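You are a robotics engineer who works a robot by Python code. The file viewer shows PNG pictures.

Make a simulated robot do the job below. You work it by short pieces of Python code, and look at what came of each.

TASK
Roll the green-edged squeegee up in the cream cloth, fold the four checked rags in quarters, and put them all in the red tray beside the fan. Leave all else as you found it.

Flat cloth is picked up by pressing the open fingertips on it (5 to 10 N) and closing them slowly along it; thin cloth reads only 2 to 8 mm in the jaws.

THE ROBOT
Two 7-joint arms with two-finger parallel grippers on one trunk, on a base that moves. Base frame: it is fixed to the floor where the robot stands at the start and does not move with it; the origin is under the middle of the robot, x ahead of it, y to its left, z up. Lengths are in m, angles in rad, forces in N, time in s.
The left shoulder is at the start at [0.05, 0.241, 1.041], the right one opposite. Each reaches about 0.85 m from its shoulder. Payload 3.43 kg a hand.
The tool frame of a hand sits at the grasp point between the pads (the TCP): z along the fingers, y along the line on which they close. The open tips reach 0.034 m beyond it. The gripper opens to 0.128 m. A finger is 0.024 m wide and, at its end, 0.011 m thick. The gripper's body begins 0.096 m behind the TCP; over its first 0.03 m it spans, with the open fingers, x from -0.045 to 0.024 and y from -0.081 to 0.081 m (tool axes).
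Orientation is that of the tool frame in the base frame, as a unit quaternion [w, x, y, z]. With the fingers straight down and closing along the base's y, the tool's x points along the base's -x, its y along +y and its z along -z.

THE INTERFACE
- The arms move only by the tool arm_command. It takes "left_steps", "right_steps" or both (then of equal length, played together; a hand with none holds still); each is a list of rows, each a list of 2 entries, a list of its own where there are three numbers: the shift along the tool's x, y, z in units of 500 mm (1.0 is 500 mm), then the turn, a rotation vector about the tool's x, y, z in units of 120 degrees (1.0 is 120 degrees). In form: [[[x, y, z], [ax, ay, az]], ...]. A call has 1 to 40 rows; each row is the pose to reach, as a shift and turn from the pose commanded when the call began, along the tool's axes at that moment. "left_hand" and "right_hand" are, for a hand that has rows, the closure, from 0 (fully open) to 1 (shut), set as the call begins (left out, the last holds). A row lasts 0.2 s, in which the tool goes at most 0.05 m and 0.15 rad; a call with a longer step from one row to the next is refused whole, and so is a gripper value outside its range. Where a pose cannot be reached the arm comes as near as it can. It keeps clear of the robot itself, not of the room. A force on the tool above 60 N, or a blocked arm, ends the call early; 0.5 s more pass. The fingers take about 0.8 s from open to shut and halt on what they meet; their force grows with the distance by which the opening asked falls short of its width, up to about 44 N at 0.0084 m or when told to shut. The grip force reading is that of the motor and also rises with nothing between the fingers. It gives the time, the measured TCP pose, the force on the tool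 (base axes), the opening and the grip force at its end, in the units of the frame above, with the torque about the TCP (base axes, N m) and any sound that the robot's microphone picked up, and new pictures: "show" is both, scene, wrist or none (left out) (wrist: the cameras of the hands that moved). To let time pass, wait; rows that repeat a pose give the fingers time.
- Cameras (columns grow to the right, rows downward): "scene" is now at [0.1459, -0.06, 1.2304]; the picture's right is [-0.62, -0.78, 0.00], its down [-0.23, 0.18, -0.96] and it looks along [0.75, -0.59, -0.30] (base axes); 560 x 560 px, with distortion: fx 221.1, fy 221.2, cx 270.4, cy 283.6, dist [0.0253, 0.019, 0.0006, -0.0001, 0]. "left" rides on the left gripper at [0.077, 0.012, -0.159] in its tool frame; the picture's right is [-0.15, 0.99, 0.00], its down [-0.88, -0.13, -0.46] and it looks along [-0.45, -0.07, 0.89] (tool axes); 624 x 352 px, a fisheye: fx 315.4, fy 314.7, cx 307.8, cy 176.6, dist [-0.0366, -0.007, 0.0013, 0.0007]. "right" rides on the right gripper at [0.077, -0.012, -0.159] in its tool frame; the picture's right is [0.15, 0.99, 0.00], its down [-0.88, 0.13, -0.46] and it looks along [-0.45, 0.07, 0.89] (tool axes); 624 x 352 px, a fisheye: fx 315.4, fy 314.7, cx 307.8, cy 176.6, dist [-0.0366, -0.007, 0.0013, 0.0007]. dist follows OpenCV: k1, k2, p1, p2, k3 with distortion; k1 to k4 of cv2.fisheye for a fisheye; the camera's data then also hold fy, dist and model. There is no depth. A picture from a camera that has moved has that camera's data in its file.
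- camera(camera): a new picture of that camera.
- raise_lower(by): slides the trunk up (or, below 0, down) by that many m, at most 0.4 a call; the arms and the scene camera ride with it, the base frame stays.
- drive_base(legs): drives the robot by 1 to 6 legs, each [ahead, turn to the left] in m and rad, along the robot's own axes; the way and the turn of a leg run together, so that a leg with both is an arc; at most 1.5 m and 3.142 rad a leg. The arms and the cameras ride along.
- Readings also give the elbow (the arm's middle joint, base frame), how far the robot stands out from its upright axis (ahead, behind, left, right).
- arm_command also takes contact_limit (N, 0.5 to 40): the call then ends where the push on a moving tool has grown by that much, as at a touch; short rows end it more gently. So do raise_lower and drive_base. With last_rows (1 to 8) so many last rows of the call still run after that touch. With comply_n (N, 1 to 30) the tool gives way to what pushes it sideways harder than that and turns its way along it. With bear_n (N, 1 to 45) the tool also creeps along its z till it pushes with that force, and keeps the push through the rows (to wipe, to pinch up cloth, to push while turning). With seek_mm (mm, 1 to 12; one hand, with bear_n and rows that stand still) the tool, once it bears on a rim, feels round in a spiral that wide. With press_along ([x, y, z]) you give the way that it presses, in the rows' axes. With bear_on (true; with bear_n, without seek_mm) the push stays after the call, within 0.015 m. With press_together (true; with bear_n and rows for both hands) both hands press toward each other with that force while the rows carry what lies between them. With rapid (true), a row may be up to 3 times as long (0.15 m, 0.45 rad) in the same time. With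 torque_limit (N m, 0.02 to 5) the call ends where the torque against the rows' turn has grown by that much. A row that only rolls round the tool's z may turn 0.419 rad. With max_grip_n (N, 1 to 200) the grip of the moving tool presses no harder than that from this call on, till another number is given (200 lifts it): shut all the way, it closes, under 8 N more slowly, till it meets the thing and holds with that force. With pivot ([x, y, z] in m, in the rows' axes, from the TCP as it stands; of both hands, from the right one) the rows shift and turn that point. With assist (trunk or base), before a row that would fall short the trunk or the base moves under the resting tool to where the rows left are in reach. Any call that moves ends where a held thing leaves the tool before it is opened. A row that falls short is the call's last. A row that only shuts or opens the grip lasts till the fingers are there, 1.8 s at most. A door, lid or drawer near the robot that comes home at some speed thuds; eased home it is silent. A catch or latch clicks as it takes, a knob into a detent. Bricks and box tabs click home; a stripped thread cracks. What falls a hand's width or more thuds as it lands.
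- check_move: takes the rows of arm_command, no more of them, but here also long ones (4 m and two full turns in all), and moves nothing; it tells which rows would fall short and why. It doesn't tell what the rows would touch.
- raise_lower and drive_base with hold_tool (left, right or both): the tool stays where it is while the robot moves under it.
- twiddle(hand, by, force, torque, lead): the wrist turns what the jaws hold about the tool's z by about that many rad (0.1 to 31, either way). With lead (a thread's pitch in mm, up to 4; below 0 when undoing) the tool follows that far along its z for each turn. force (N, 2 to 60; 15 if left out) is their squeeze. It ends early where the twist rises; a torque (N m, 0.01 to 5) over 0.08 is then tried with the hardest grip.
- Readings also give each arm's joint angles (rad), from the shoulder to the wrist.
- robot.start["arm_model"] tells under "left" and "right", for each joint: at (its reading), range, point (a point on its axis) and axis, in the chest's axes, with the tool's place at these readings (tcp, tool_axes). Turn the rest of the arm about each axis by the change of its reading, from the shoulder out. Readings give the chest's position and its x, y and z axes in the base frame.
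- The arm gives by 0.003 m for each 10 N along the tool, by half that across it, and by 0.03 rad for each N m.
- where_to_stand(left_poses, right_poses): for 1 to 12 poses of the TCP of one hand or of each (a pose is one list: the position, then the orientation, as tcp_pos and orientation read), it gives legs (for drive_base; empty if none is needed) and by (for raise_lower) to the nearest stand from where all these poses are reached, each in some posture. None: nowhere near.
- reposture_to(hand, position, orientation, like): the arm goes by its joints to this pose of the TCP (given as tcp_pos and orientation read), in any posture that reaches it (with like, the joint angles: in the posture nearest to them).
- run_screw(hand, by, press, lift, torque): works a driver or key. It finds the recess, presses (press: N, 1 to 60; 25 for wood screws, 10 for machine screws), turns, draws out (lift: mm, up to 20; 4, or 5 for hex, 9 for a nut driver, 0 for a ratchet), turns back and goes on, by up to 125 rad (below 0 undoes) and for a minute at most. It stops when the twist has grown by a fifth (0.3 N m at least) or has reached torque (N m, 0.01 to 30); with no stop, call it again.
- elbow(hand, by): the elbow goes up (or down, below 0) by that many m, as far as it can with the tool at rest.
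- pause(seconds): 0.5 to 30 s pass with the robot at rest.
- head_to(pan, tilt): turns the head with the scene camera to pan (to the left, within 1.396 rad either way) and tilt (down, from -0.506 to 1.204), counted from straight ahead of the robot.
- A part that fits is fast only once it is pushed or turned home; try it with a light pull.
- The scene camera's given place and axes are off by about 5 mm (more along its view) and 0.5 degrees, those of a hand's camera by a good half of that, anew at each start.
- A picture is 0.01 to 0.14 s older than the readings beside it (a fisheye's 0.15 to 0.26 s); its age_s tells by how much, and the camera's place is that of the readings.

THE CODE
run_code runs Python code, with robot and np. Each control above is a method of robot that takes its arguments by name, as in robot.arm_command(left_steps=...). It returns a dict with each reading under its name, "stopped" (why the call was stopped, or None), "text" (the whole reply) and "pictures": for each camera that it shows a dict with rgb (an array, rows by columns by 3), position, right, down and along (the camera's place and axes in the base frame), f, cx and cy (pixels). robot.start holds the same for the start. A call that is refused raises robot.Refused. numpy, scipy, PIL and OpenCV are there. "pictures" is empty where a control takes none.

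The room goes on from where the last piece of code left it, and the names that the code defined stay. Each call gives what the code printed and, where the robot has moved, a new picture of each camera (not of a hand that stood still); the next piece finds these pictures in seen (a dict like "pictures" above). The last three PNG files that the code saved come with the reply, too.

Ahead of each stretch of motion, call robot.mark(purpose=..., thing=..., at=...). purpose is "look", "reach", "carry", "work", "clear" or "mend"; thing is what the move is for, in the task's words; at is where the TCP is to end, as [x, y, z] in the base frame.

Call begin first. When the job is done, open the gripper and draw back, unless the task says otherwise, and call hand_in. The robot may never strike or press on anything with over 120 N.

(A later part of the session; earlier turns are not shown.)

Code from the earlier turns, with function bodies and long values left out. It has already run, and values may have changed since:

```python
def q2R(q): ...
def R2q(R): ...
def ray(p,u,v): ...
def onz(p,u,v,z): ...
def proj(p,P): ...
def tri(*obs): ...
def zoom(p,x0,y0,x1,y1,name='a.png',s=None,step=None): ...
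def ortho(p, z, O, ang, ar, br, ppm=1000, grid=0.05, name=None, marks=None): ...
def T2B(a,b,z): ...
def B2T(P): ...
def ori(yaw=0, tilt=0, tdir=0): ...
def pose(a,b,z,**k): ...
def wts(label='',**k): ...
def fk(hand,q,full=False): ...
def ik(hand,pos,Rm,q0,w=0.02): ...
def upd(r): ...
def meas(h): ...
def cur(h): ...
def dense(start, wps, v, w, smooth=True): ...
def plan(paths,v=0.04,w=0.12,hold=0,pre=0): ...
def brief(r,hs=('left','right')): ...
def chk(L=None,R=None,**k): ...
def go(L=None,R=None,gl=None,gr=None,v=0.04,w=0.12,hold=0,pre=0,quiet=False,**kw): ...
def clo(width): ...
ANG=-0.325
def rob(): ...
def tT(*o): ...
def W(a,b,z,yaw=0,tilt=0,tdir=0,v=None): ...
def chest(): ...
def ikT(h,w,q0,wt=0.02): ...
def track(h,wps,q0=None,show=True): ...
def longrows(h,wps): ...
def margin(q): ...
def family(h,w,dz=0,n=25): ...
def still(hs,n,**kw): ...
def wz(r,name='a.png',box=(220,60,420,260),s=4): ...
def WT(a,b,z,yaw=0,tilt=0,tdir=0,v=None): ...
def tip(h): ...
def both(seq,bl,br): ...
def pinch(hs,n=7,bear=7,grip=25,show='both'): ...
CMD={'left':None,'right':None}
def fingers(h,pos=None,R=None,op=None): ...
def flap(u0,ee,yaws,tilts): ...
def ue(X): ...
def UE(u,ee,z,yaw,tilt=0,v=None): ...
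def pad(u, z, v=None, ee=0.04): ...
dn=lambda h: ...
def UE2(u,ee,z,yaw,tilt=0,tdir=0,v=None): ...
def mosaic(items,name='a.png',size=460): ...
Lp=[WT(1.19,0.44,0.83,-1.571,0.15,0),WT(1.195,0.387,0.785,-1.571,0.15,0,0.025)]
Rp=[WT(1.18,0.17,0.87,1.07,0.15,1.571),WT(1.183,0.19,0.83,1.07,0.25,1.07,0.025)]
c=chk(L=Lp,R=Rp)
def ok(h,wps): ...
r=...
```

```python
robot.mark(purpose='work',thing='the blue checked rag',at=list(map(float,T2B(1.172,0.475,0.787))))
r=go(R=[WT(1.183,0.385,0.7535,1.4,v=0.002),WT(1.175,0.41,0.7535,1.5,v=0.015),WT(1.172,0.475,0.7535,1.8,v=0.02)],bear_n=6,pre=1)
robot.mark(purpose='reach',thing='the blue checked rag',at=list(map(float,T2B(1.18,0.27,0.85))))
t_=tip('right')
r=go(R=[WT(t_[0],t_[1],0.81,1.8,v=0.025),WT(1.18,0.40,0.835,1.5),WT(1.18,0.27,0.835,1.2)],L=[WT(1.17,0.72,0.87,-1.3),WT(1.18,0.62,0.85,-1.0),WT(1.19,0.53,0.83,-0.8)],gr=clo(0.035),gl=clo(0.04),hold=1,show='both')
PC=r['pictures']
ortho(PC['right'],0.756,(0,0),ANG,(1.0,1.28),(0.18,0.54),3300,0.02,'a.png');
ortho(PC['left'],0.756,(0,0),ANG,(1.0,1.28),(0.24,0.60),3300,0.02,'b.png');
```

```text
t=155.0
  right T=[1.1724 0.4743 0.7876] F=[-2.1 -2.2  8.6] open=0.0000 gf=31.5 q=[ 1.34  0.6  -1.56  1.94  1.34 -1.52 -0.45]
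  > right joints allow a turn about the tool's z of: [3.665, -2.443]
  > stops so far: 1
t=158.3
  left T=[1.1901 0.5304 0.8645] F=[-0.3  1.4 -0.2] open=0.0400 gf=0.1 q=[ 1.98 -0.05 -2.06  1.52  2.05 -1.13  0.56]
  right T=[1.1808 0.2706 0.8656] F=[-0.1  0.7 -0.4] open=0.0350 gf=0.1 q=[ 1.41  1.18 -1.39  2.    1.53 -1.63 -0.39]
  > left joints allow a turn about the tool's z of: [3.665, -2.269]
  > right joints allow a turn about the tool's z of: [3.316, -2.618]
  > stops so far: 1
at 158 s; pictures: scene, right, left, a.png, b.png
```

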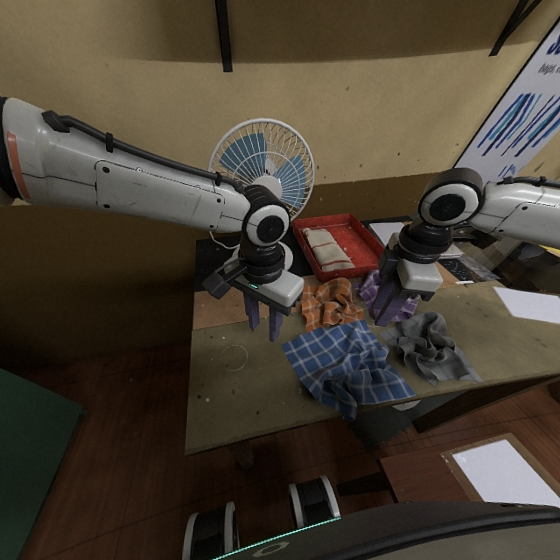

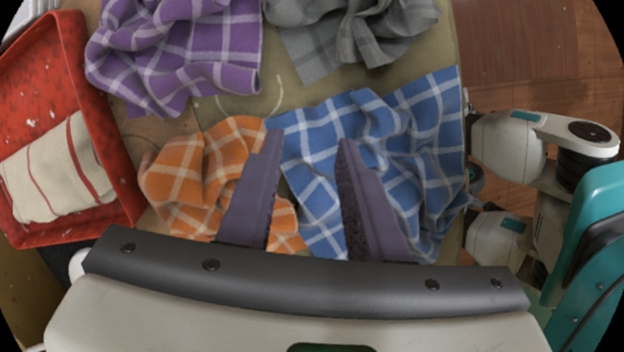

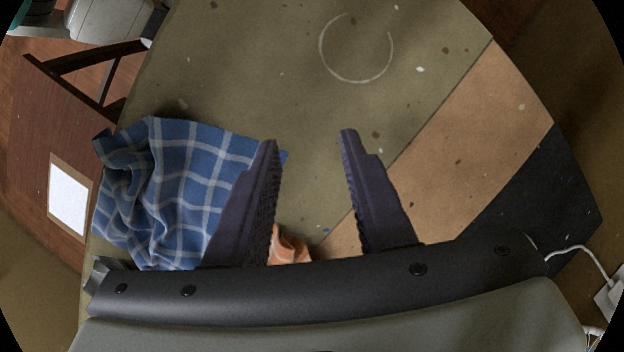

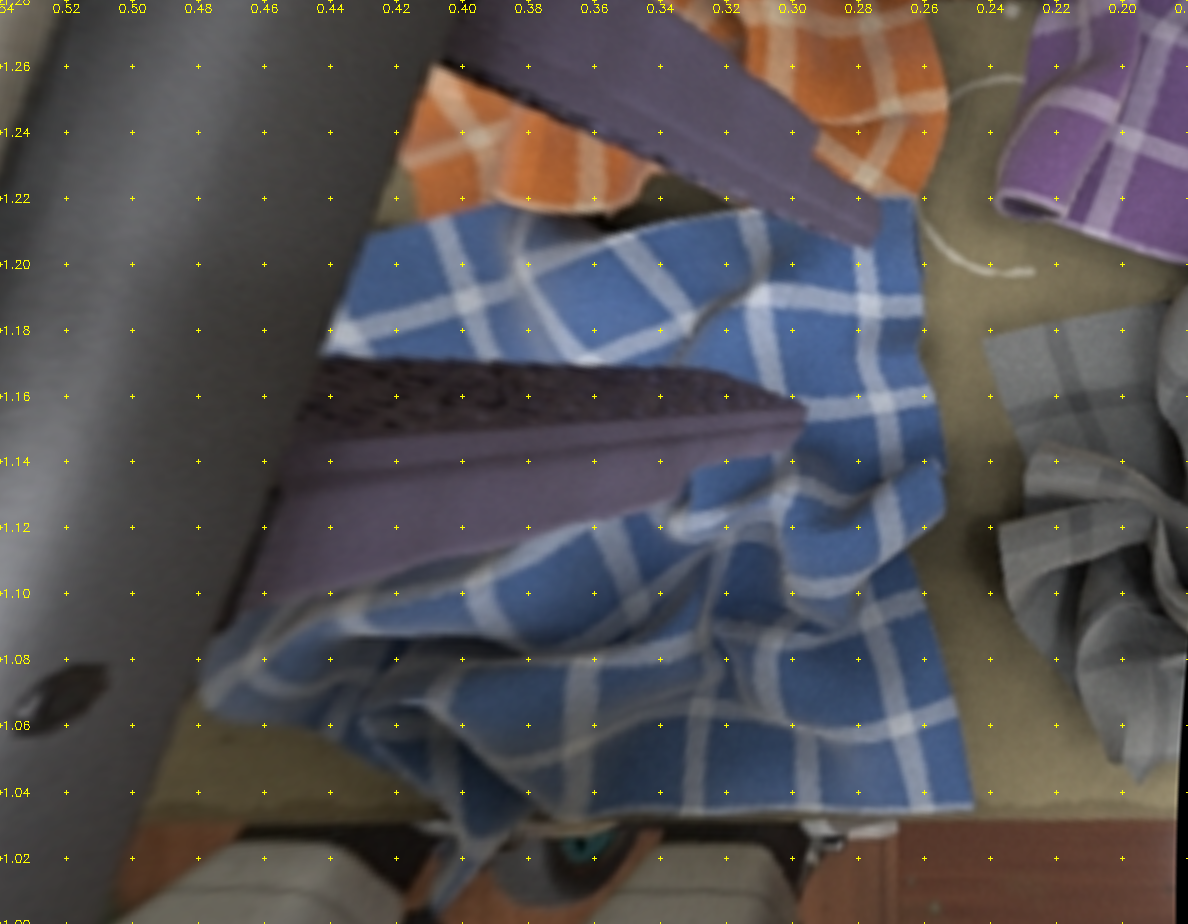

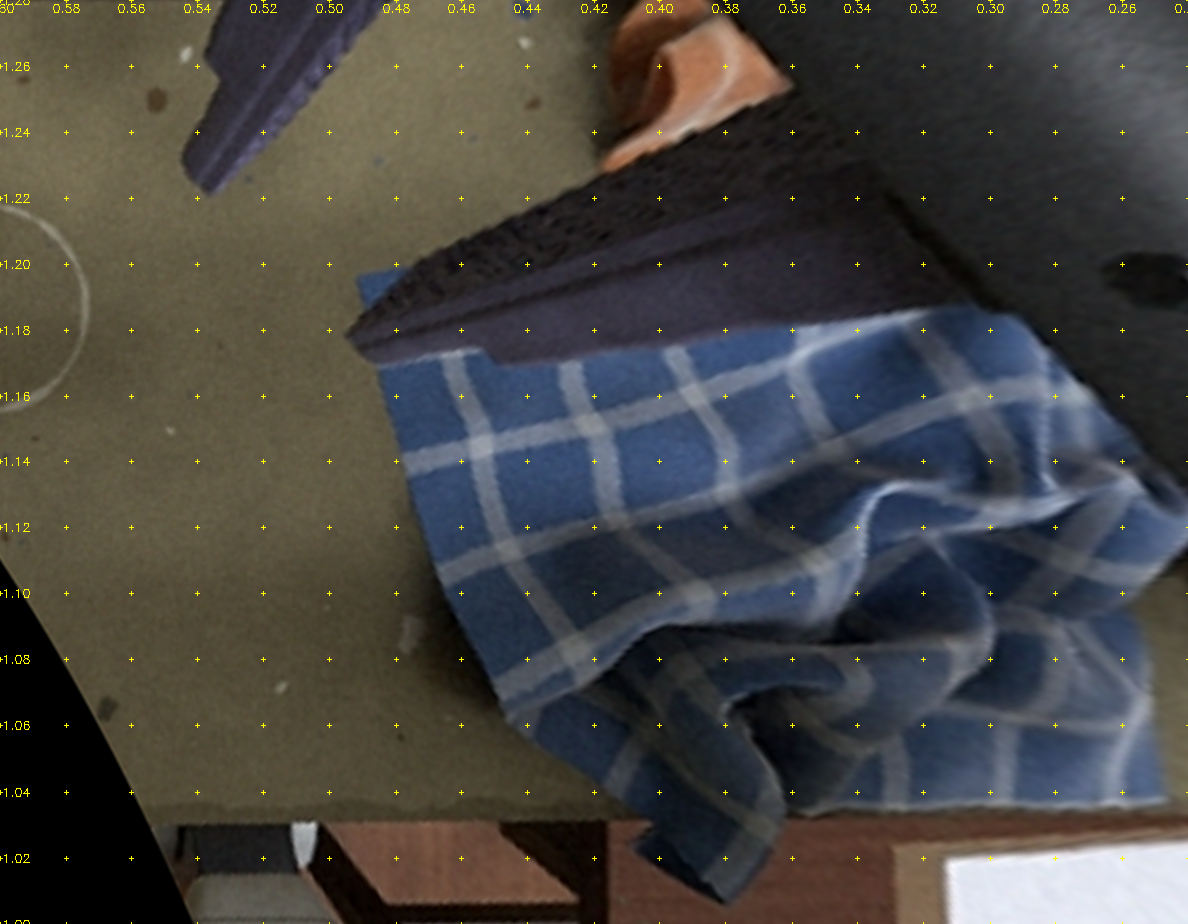

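```python
def corner_pose(h,C,head,op=0.04,z=0.756,inset=0.002,v=None):
    d=np.array([np.cos(head),np.sin(head)]); c=np.array(C)-d*(op/2+inset)
    yaw=head-1.571
    ref=-1.0 if h=='left' else 1.0
    yaw=yaw+np.pi*np.round((ref-yaw)/np.pi)
    return c,yaw
C=B2T(onz(PC['left'],288,154,0.7535)); print(C)
c_,y_=corner_pose('left',(1.1975,0.4915),1.01); print(c_,y_)
robot.mark(purpose='reach',thing='the blue checked rag',at=list(map(float,T2B(*c_,0.787))))
Lp=[WT(*c_,0.785,y_),WT(*c_,0.756,y_,v=0.015)]
c=chk(L=Lp)
r=go(L=Lp,quiet=True); print(tip('left'))
robot.mark(purpose='work',thing='the blue checked rag',at=list(map(float,T2B(*c_,0.787))))
r=pinch(['left'],n=5,bear=8)
wz(r['pictures'])
```

```text
[1.197  0.4891 0.7535]
[1.1858 0.4729] -0.5609999999999999
5 rows: every row is in reach
[1.1861 0.4727 0.7562]
t=160.9
  left T=[1.1864 0.4727 0.7877] F=[0.3 4.  8.7] open=0.0400 gf=0.1 q=[ 1.75 -0.23 -2.06  1.29  1.92 -1.12  0.83]
  > left joints allow a turn about the tool's z of: [3.84, -1.571]
  > stops so far: 1
t=163.9
  left T=[1.1865 0.4724 0.7878] F=[-0.8  0.5  6.5] open=0.0024 gf=25.4 q=[ 1.75 -0.23 -2.06  1.29  1.92 -1.12  0.84]
  > left joints allow a turn about the tool's z of: [3.84, -1.571]
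  > stops so far: 1
left tip [1.1864 0.4721 0.7538]
at 164 s; pictures: scene, left, a.png
```

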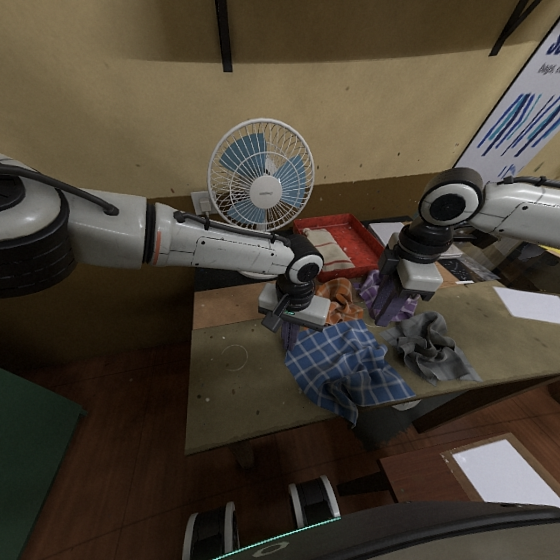

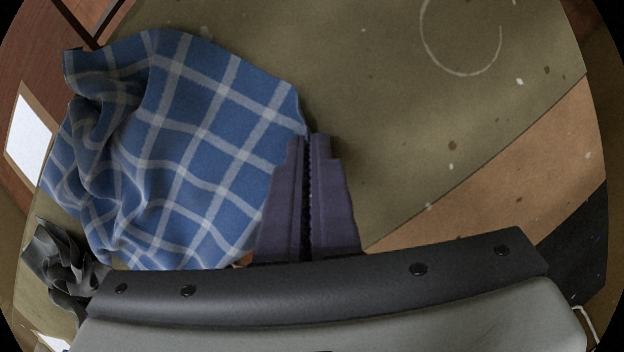

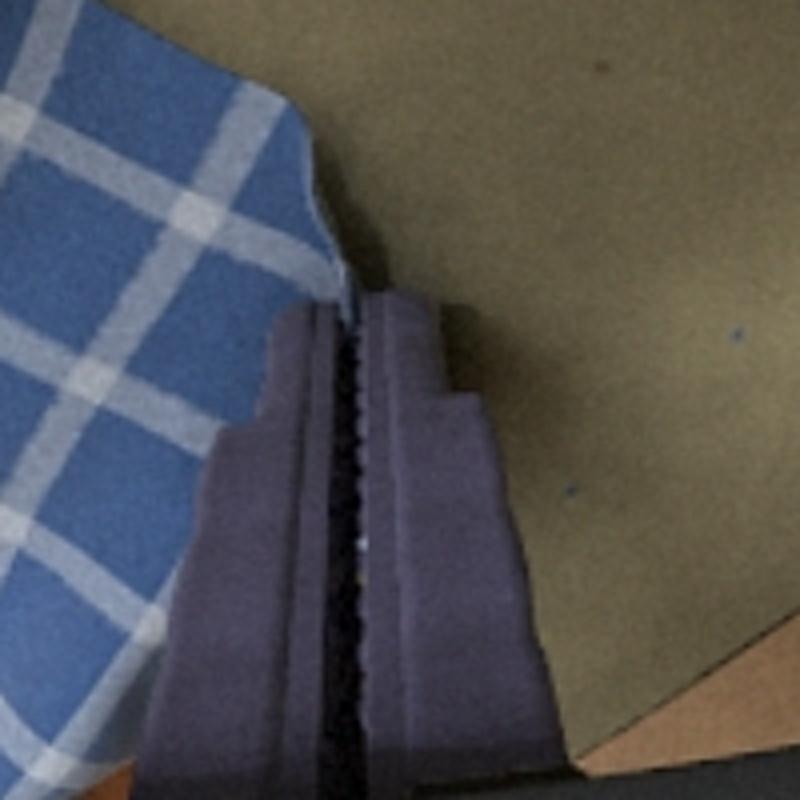

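```python
robot.mark(purpose='work',thing='the blue checked rag',at=list(map(float,T2B(1.15,0.62,0.83))))
r=go(L=[WT(1.18,0.49,0.775,-0.56,v=0.015),WT(1.155,0.56,0.795,-0.56,v=0.025),WT(1.15,0.63,0.795,-0.56,v=0.025)],R=[WT(1.18,0.28,0.835,1.2),WT(1.18,0.32,0.835,1.0),WT(1.19,0.37,0.835,0.8)],gr=clo(0.04),hold=1,show='both')
PC=r['pictures']
ortho(PC['right'],0.756,(0,0),ANG,(1.0,1.30),(0.26,0.66),3000,0.02,'a.png');
ortho(PC['scene'],0.756,(0,0),ANG,(1.0,1.30),(0.26,0.66),3000,0.02,'b.png');
```

```text
t=166.2
  left T=[1.1496 0.6305 0.8266] F=[-0.5 -0.7  0. ] open=0.0022 gf=25.0 q=[ 1.97  0.24 -2.13  1.92  1.83 -1.03  0.93]
  right T=[1.1902 0.3709 0.8662] F=[-1.2  0.  -1.2] open=0.0400 gf=0.0 q=[ 1.43  0.9  -1.41  1.99  1.52 -1.66  0.28]
  > left joints allow a turn about the tool's z of: [3.84, -2.443]
  > right joints allow a turn about the tool's z of: [2.618, -3.142]
  > stops so far: 1
at 167 s; pictures: scene, right, left, a.png, b.png
```

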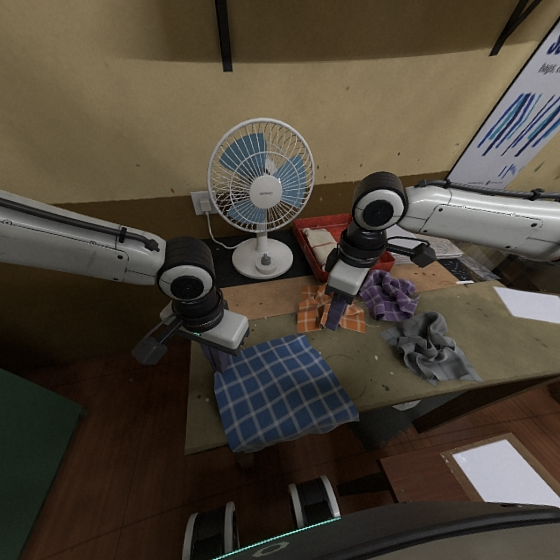

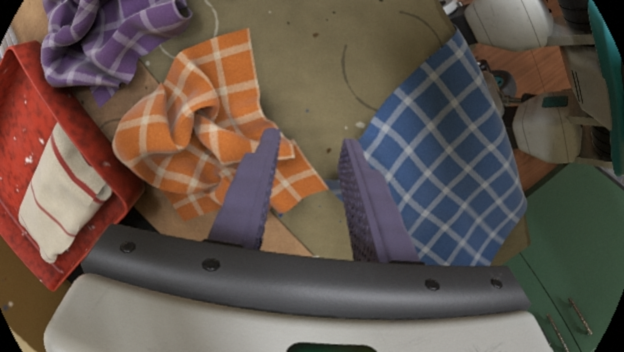

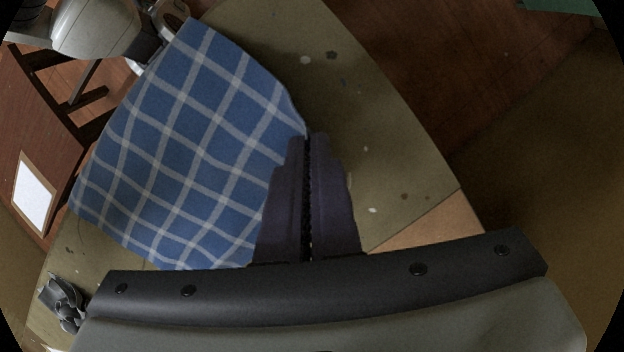

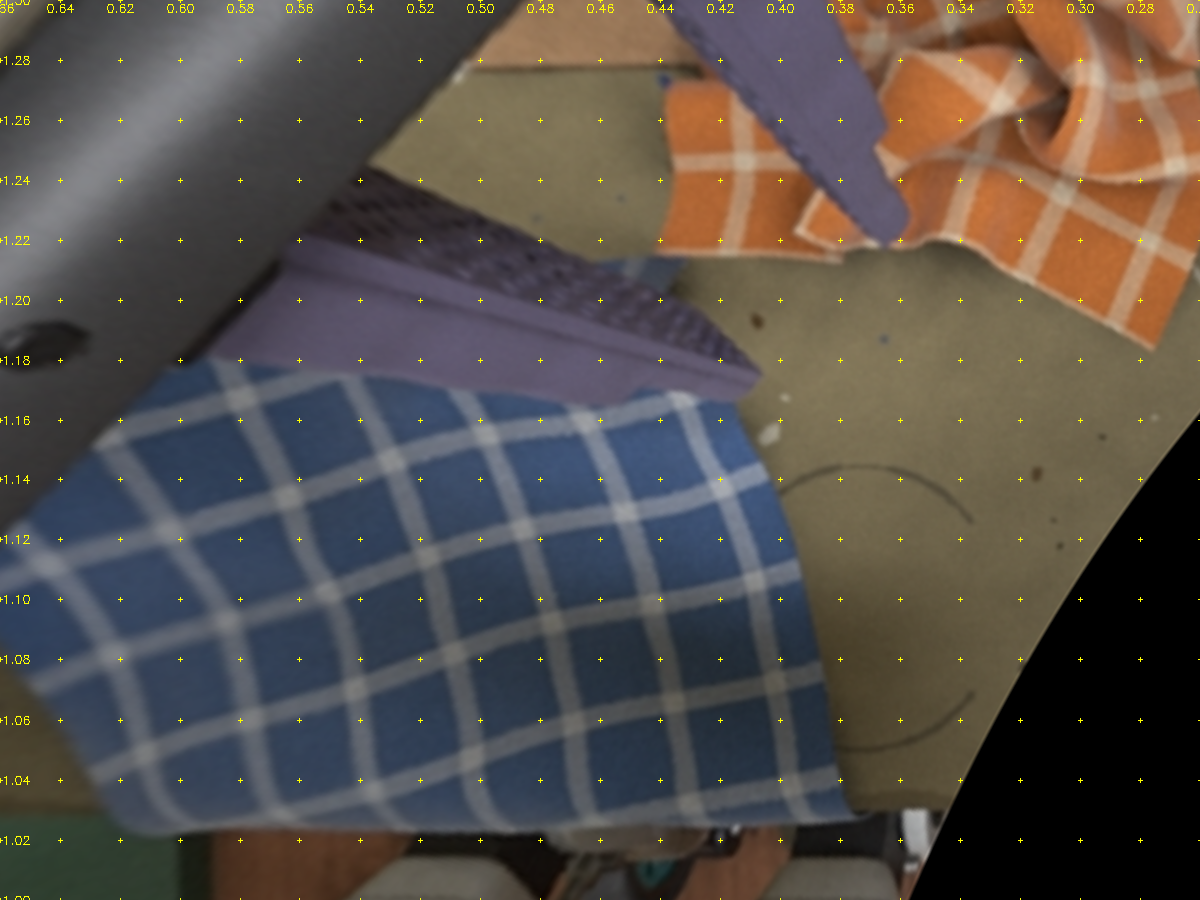

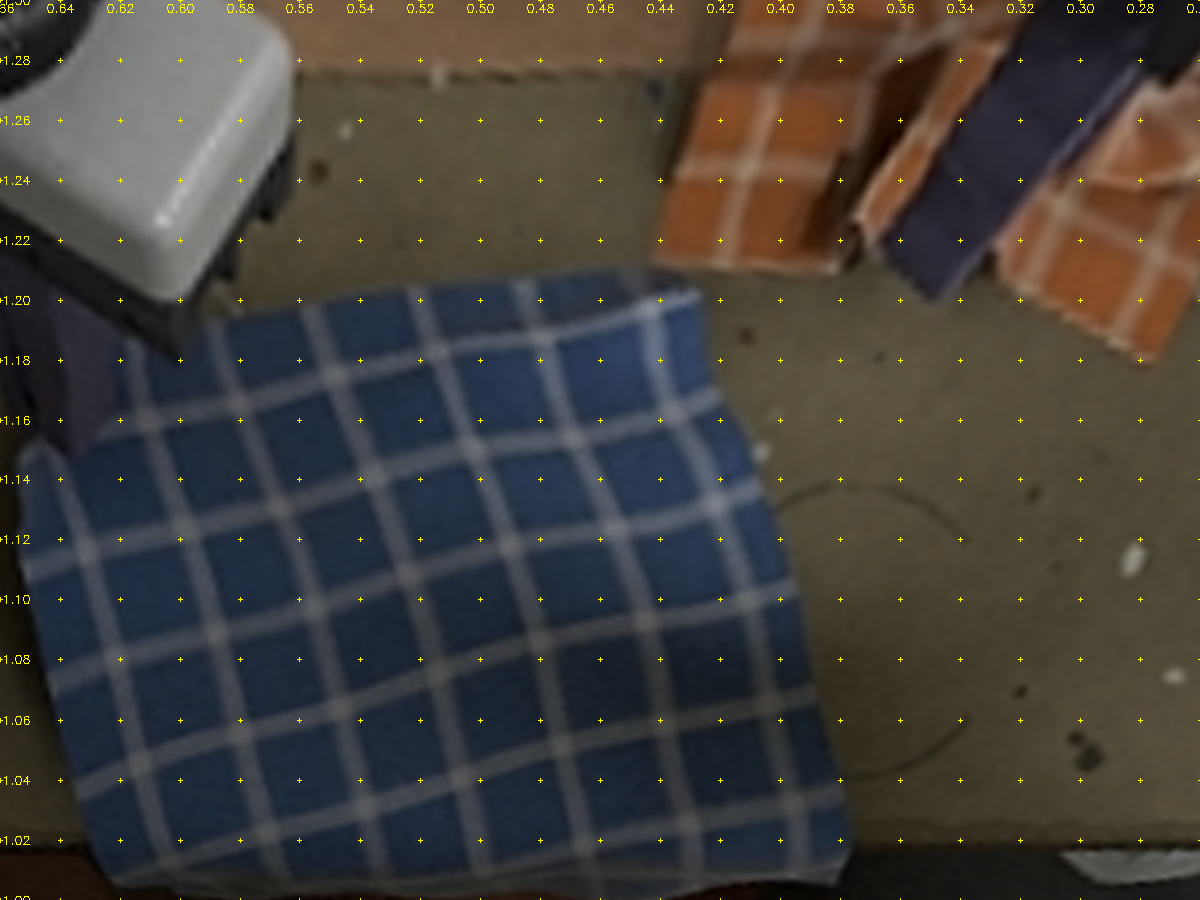

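```python
r=go(L=[WT(1.145,0.682,0.778,-0.56,v=0.02)],R=[WT(1.2,0.43,0.82,0.8)],hold=1,show='both')
PC=r['pictures']
ortho(PC['right'],0.755,(0,0),ANG,(1.0,1.30),(0.34,0.74),3000,0.02,'a.png');
ortho(PC['scene'],0.755,(0,0),ANG,(1.0,1.30),(0.34,0.74),3000,0.02,'b.png');
```

```text
t=168.8
  left T=[1.1446 0.6822 0.8099] F=[-0.4 -0.1  0.2] open=0.0022 gf=25.3 q=[ 1.98  0.38 -2.22  2.03  1.74 -1.    0.91]
  right T=[1.2001 0.4303 0.8507] F=[-1.8 -0.4 -0.7] open=0.0400 gf=0.1 q=[ 1.43  0.71 -1.46  1.91  1.48 -1.63  0.39]
  > left joints allow a turn about the tool's z of: [3.84, -2.269]
  > right joints allow a turn about the tool's z of: [2.618, -3.316]
  > stops so far: 1
at 169 s; pictures: scene, right, left, a.png, b.png
```

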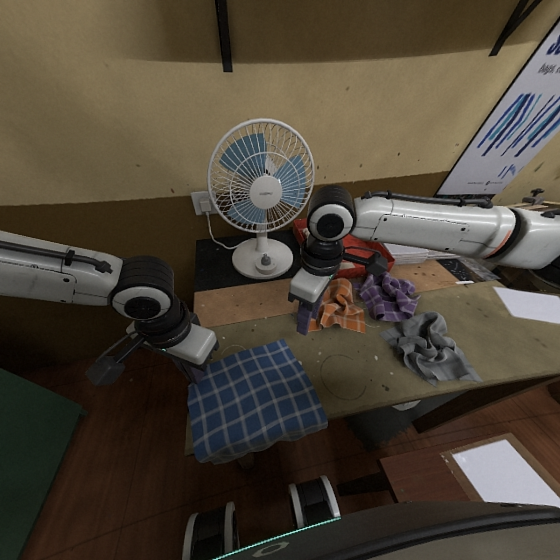

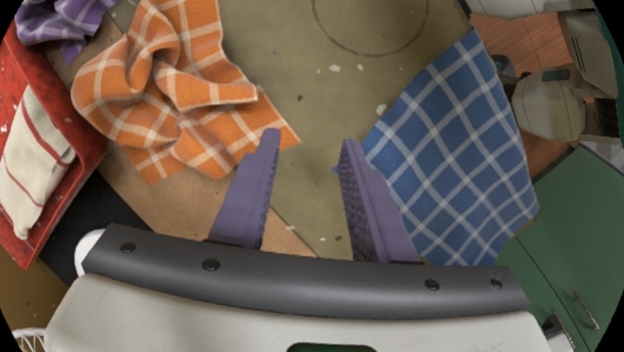

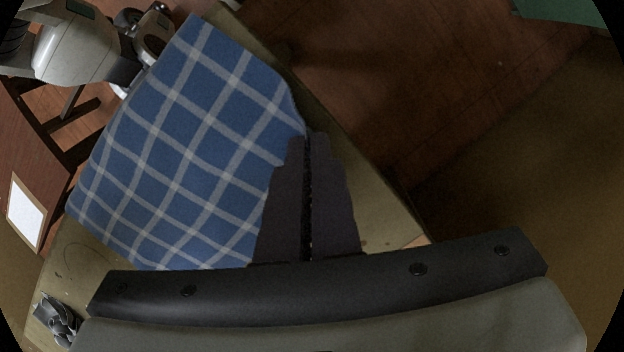

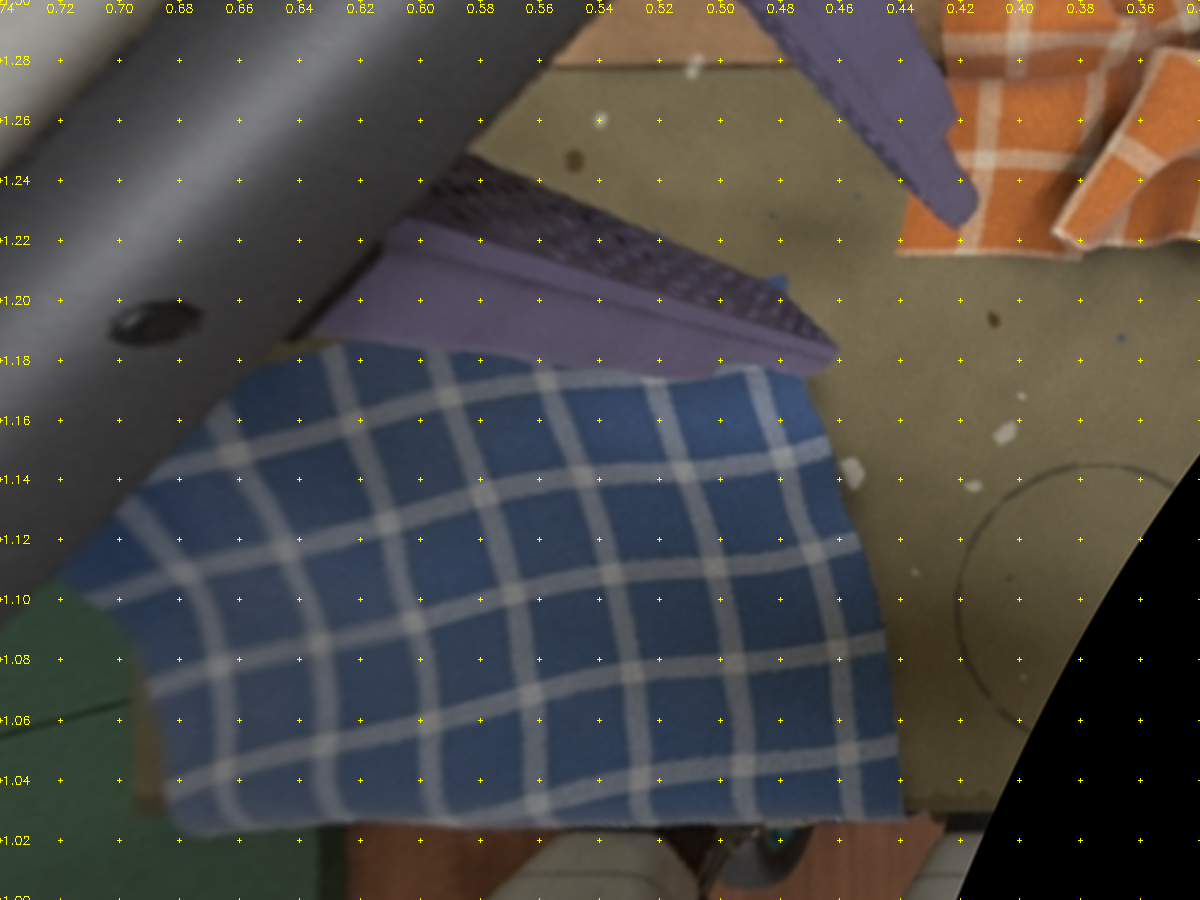

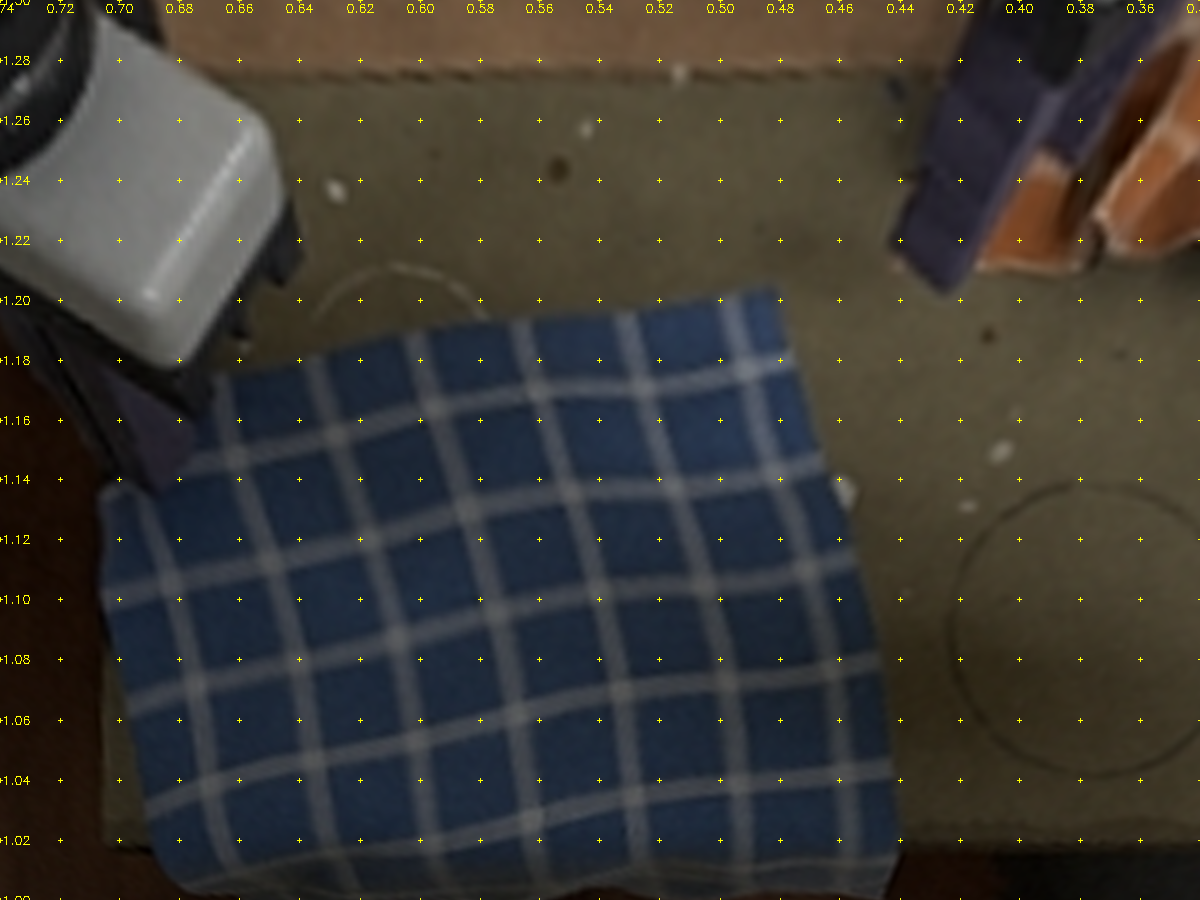

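```python
def take(h,C,head,op=0.04,zt=0.7535,bear=8,inset=0.002,thing='the rag',via=None):
    c_,y_=corner_pose(h,C,head,op,inset=inset)
    robot.mark(purpose='reach',thing=thing,at=list(map(float,T2B(*c_,zt+0.034))))
    t_=tip(h)
    P_=(via or [])+[WT(*c_,min(t_[2],zt+0.035),y_),WT(*c_,zt+0.012,y_,v=0.02)]
    k={'L' if h=='left' else 'R':P_,'gl' if h=='left' else 'gr':clo(op)}
    c=robot.check_move(**{h+'_steps':longrows(h,P_+[WT(*c_,zt-0.003,y_)])})
    assert 'every row' in c['text'],c['text']
    r=go(**k,max_grip_n=200,quiet=True)
    err=np.r_[c_,zt+0.012]-tip(h); print('err',err)
    k={'L' if h=='left' else 'R':[WT(*(c_+err[:2]),zt+0.002+err[2],y_,v=0.012)]}
    r=go(**k,quiet=True)
    robot.mark(purpose='work',thing=thing,at=list(map(float,T2B(*c_,zt+0.034))))
    r=pinch([h],n=4,bear=bear)
    wz(r['pictures'])
    return r
r=take('right',(1.208,0.4785),-0.57,thing='the blue checked rag')
```

```text
err [ 0.0008 -0.0006  0.0033]
t=172.3
  right T=[1.1905 0.4905 0.7874] F=[-2.5 -0.2  8.2] open=0.0398 gf=0.1 q=[ 1.32  0.53 -1.53  1.84  1.35 -1.54  0.3 ]
  > right joints allow a turn about the tool's z of: [2.793, -3.316]
  > stops so far: 1
t=175.5
  right T=[1.1904 0.4915 0.7875] F=[-2.5  0.   8.2] open=0.0018 gf=27.5 q=[ 1.32  0.53 -1.53  1.84  1.34 -1.54  0.3 ]
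  > right joints allow a turn about the tool's z of: [2.793, -3.316]
  > stops so far: 1
right tip [1.1902 0.4916 0.7535]
at 176 s; pictures: scene, right, a.png
```

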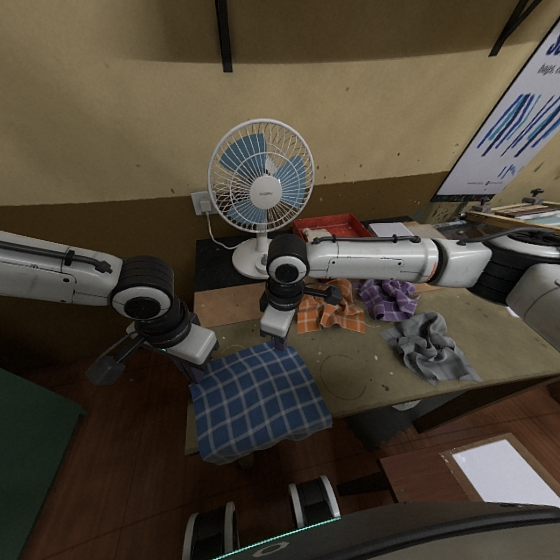

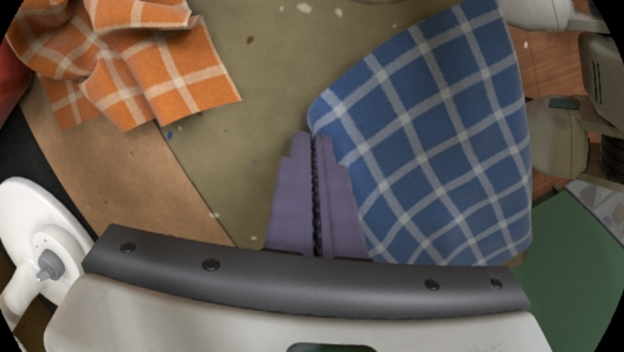

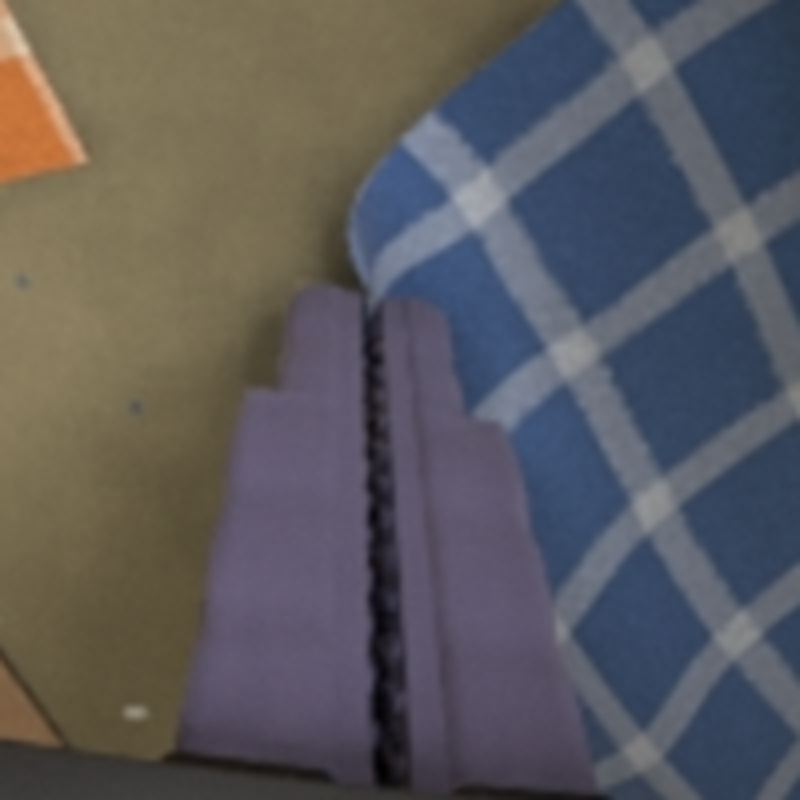

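```python
def cur(h):
    p,R=meas(h); c=CMD[h]
    if c is not None and np.linalg.norm(c[0]-p)<0.006 and (c[1].inv()*R).magnitude()<0.03: return c
    return p,R
def after_bear(hs):
    for h in hs:
        p,R=meas(h); CMD[h]=(p+np.array([0,0,-0.0028]),R)
def pinch(hs,n=7,bear=7,grip=25,show='both'):
    r=still(hs,n,bear_n=bear)
    kw={h+'_hand':1.0 for h in hs}
    r=still(hs,5,bear_n=bear,max_grip_n=grip,show=show,**kw)
    after_bear(hs)
    for h in hs: print(h,'tip',tip(h))
    return r
after_bear(['right'])
robot.mark(purpose='work',thing='the blue checked rag',at=list(map(float,T2B(1.285,0.482,0.805))))
r=go(L=[WT(1.165,0.682,0.778,-0.6,v=0.015),WT(1.285,0.678,0.772,-0.785,v=0.025)],R=[WT(1.197,0.489,0.772,0.97,v=0.015),WT(1.285,0.482,0.772,0.785,v=0.025)],hold=1,show='both')
print(tip('left'),tip('right'))
PC=r['pictures']
ortho(PC['right'],0.755,(0,0),ANG,(1.0,1.34),(0.38,0.76),3000,0.02,'a.png');
ortho(PC['scene'],0.755,(0,0),ANG,(1.0,1.34),(0.38,0.76),3000,0.02,'b.png');
ortho(PC['left'],0.755,(0,0),ANG,(1.0,1.34),(0.38,0.76),3000,0.02,'c.png');
```

```text
t=177.6
  left T=[1.2847 0.6781 0.8043] F=[-0.8  0.5 -0.5] open=0.0022 gf=25.5 q=[ 1.8   0.29 -2.13  1.43  1.89 -1.14  0.22]
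  right T=[1.2845 0.4811 0.8046] F=[-0.5  1.7 -2. ] open=0.0018 gf=26.9 q=[ 1.36  0.42 -1.47  1.45  1.39 -1.57  0.23]
  > left joints allow a turn about the tool's z of: [3.142, -2.967]
  > right joints allow a turn about the tool's z of: [2.793, -3.142]
  > stops so far: 1
[1.2846 0.6783 0.7703] [1.2844 0.4811 0.7706]
at 178 s; pictures: scene, right, left, a.png, b.png, c.png
```

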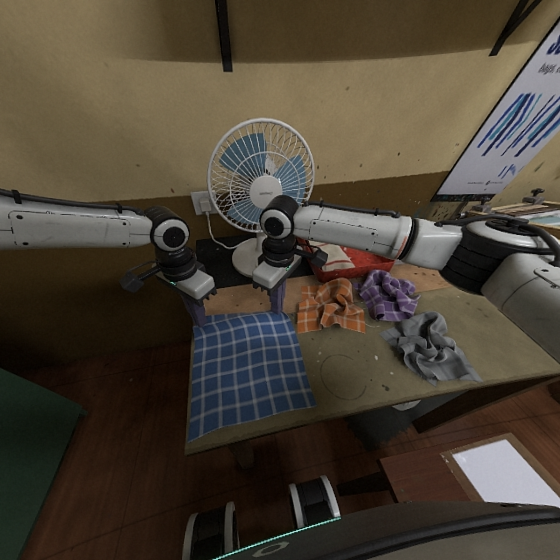

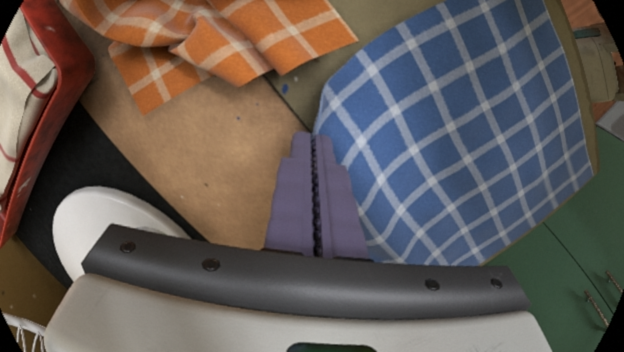

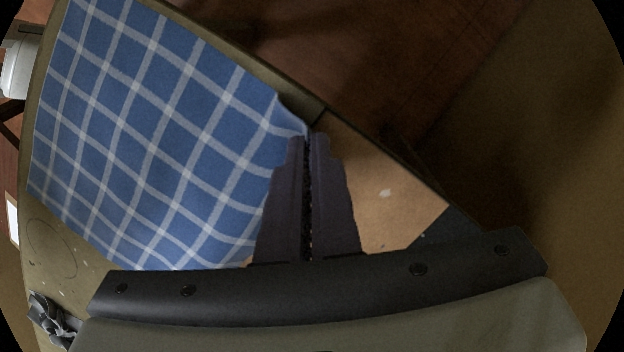

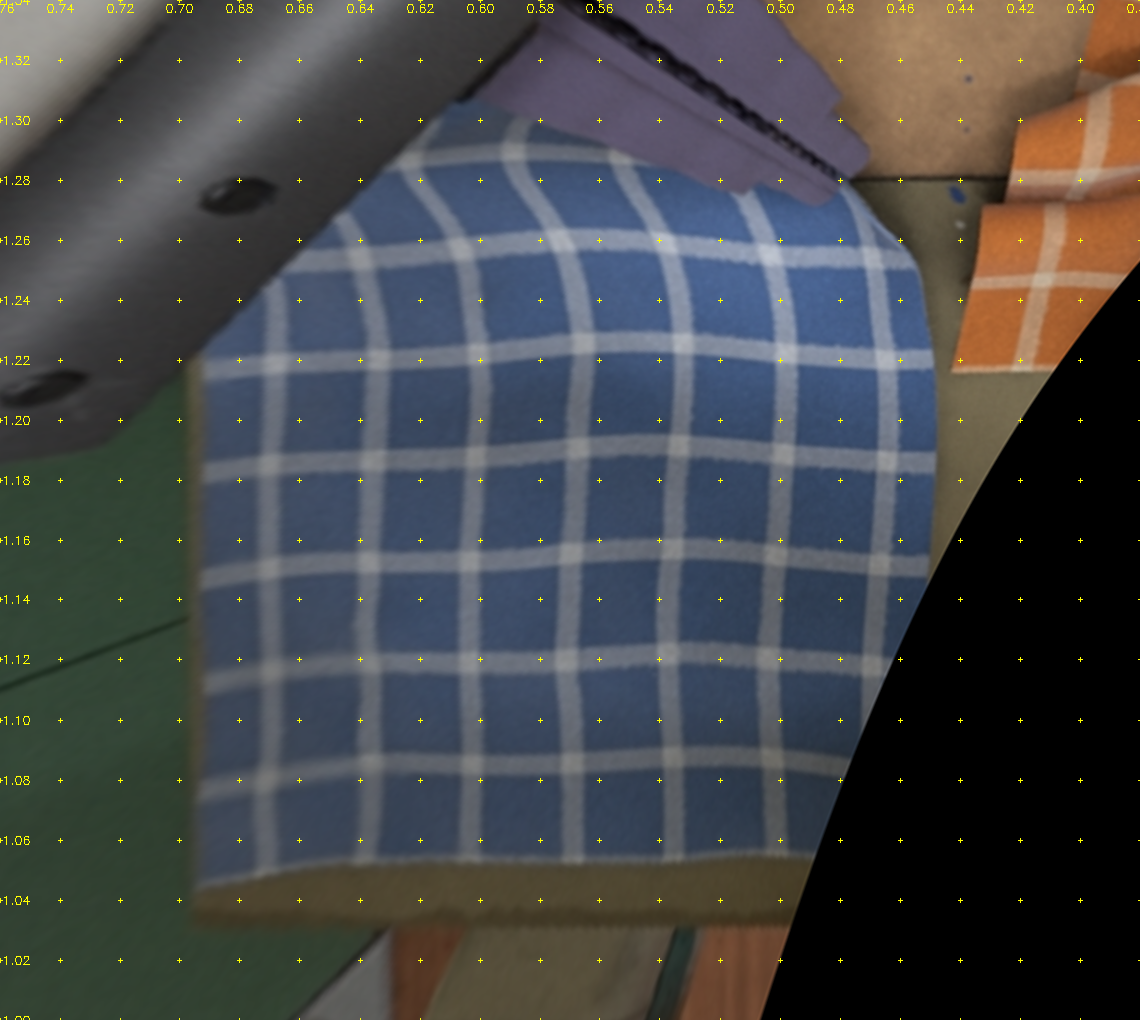

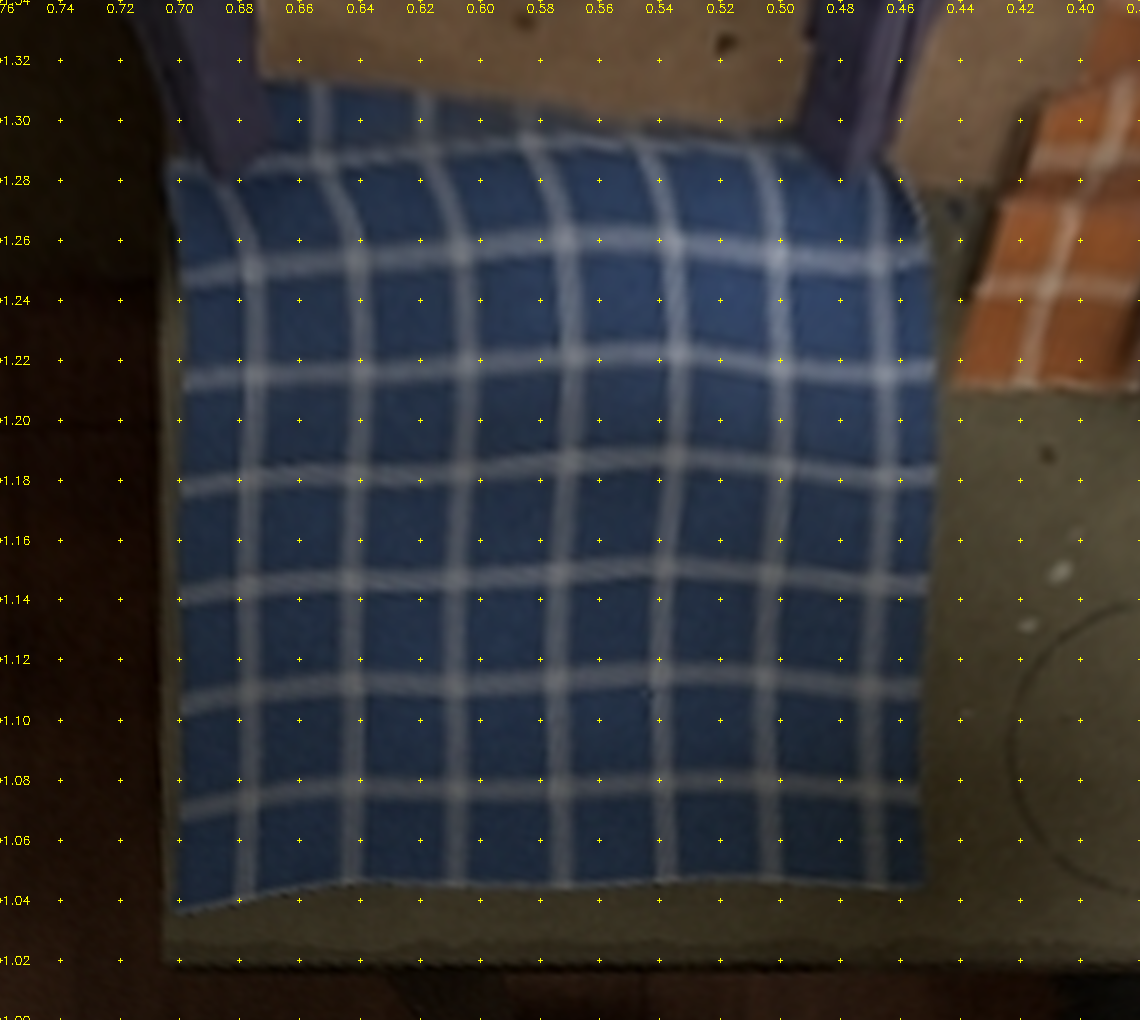

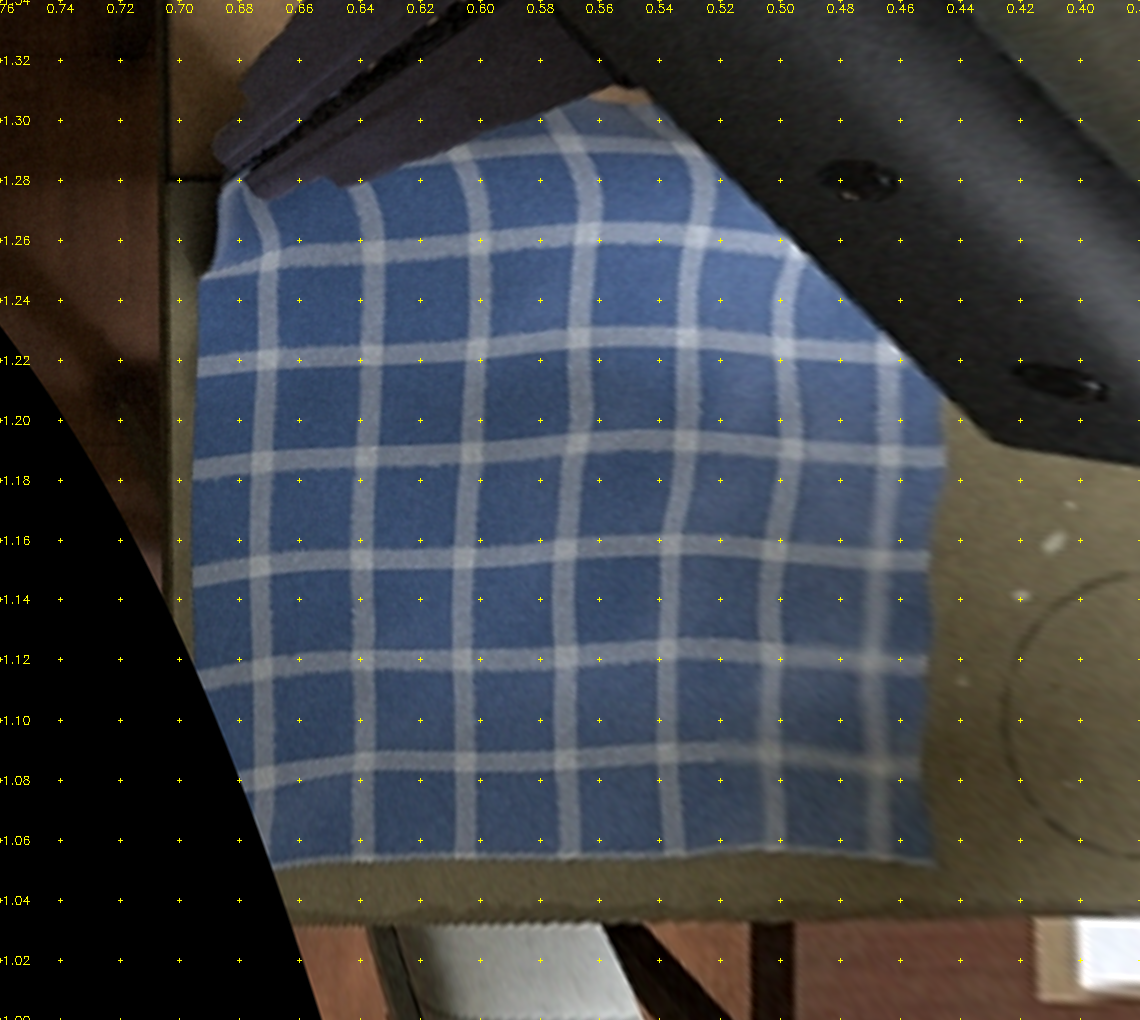

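```python
def fold_path(h,a0,a1,b0,b1,z0=0.772,z1=0.772,H=0.095,tend=0.6):
    sg=-1 if h=='left' else 1
    out=[]; am=(a0+a1)/2; rr=(a0-a1)/2
    for ph,yaw,tl,td in [(25,0.95,0.22,2.1),(50,1.17,0.45,1.9),(90,1.571,0.65,1.571),(125,1.9,0.65,1.25),(155,2.17,(0.65+tend)/2,0.97),(180,2.356,tend,0.785)]:
        p=np.radians(ph); f=ph/180
        z=0.755+H*np.sin(p)+((z0-0.755)*(1-f)+(z1-0.755)*f)*abs(np.cos(p))**2
        out.append(WT(am+rr*np.cos(p),b0+(b1-b0)*f,z,sg*yaw,tl,sg*td))
    return out
Lp=[WT(1.33,0.678,0.772,-0.785)]+fold_path('left',1.33,1.122,0.678,0.675)
Rp=[WT(1.33,0.482,0.772,0.785)]+fold_path('right',1.33,1.126,0.482,0.478)
robot.mark(purpose='work',thing='the blue checked rag',at=list(map(float,Rp[-1][0])))
c=chk(L=Lp,R=Rp,v=0.025)
if 'every row' in c['text']:
    r=go(L=Lp,R=Rp,v=0.025,hold=1,show='both')
    print(tip('left'),tip('right'))
    PC=r['pictures']
    ortho(PC['right'],0.757,(0,0),ANG,(1.04,1.30),(0.38,0.76),3000,0.02,'a.png');
    ortho(PC['scene'],0.757,(0,0),ANG,(1.04,1.30),(0.38,0.76),3000,0.02,'b.png');
    ortho(PC['left'],0.757,(0,0),ANG,(1.04,1.30),(0.38,0.76),3000,0.02,'c.png');
```

```text
21 rows: left hand would fall short: row 20, 21 (row 20: joint 4 at its end (1 is at the shoulder); short by 0.009 m and 0.07 rad; the last pose is in reach with the trunk moved by 0.05 m; with assist the robot looks for a place from which the rows are in reach)
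right hand would fall short: row 20, 21 (row 20: joint 4 at its end (1 is at the shoulder); short by 0.009 m and 0.052 rad; the last pose is in reach with the trunk moved by 0.05 m; with assist the robot looks for a place from which the rows are in reach)
at 178 s; pictures: scene
```

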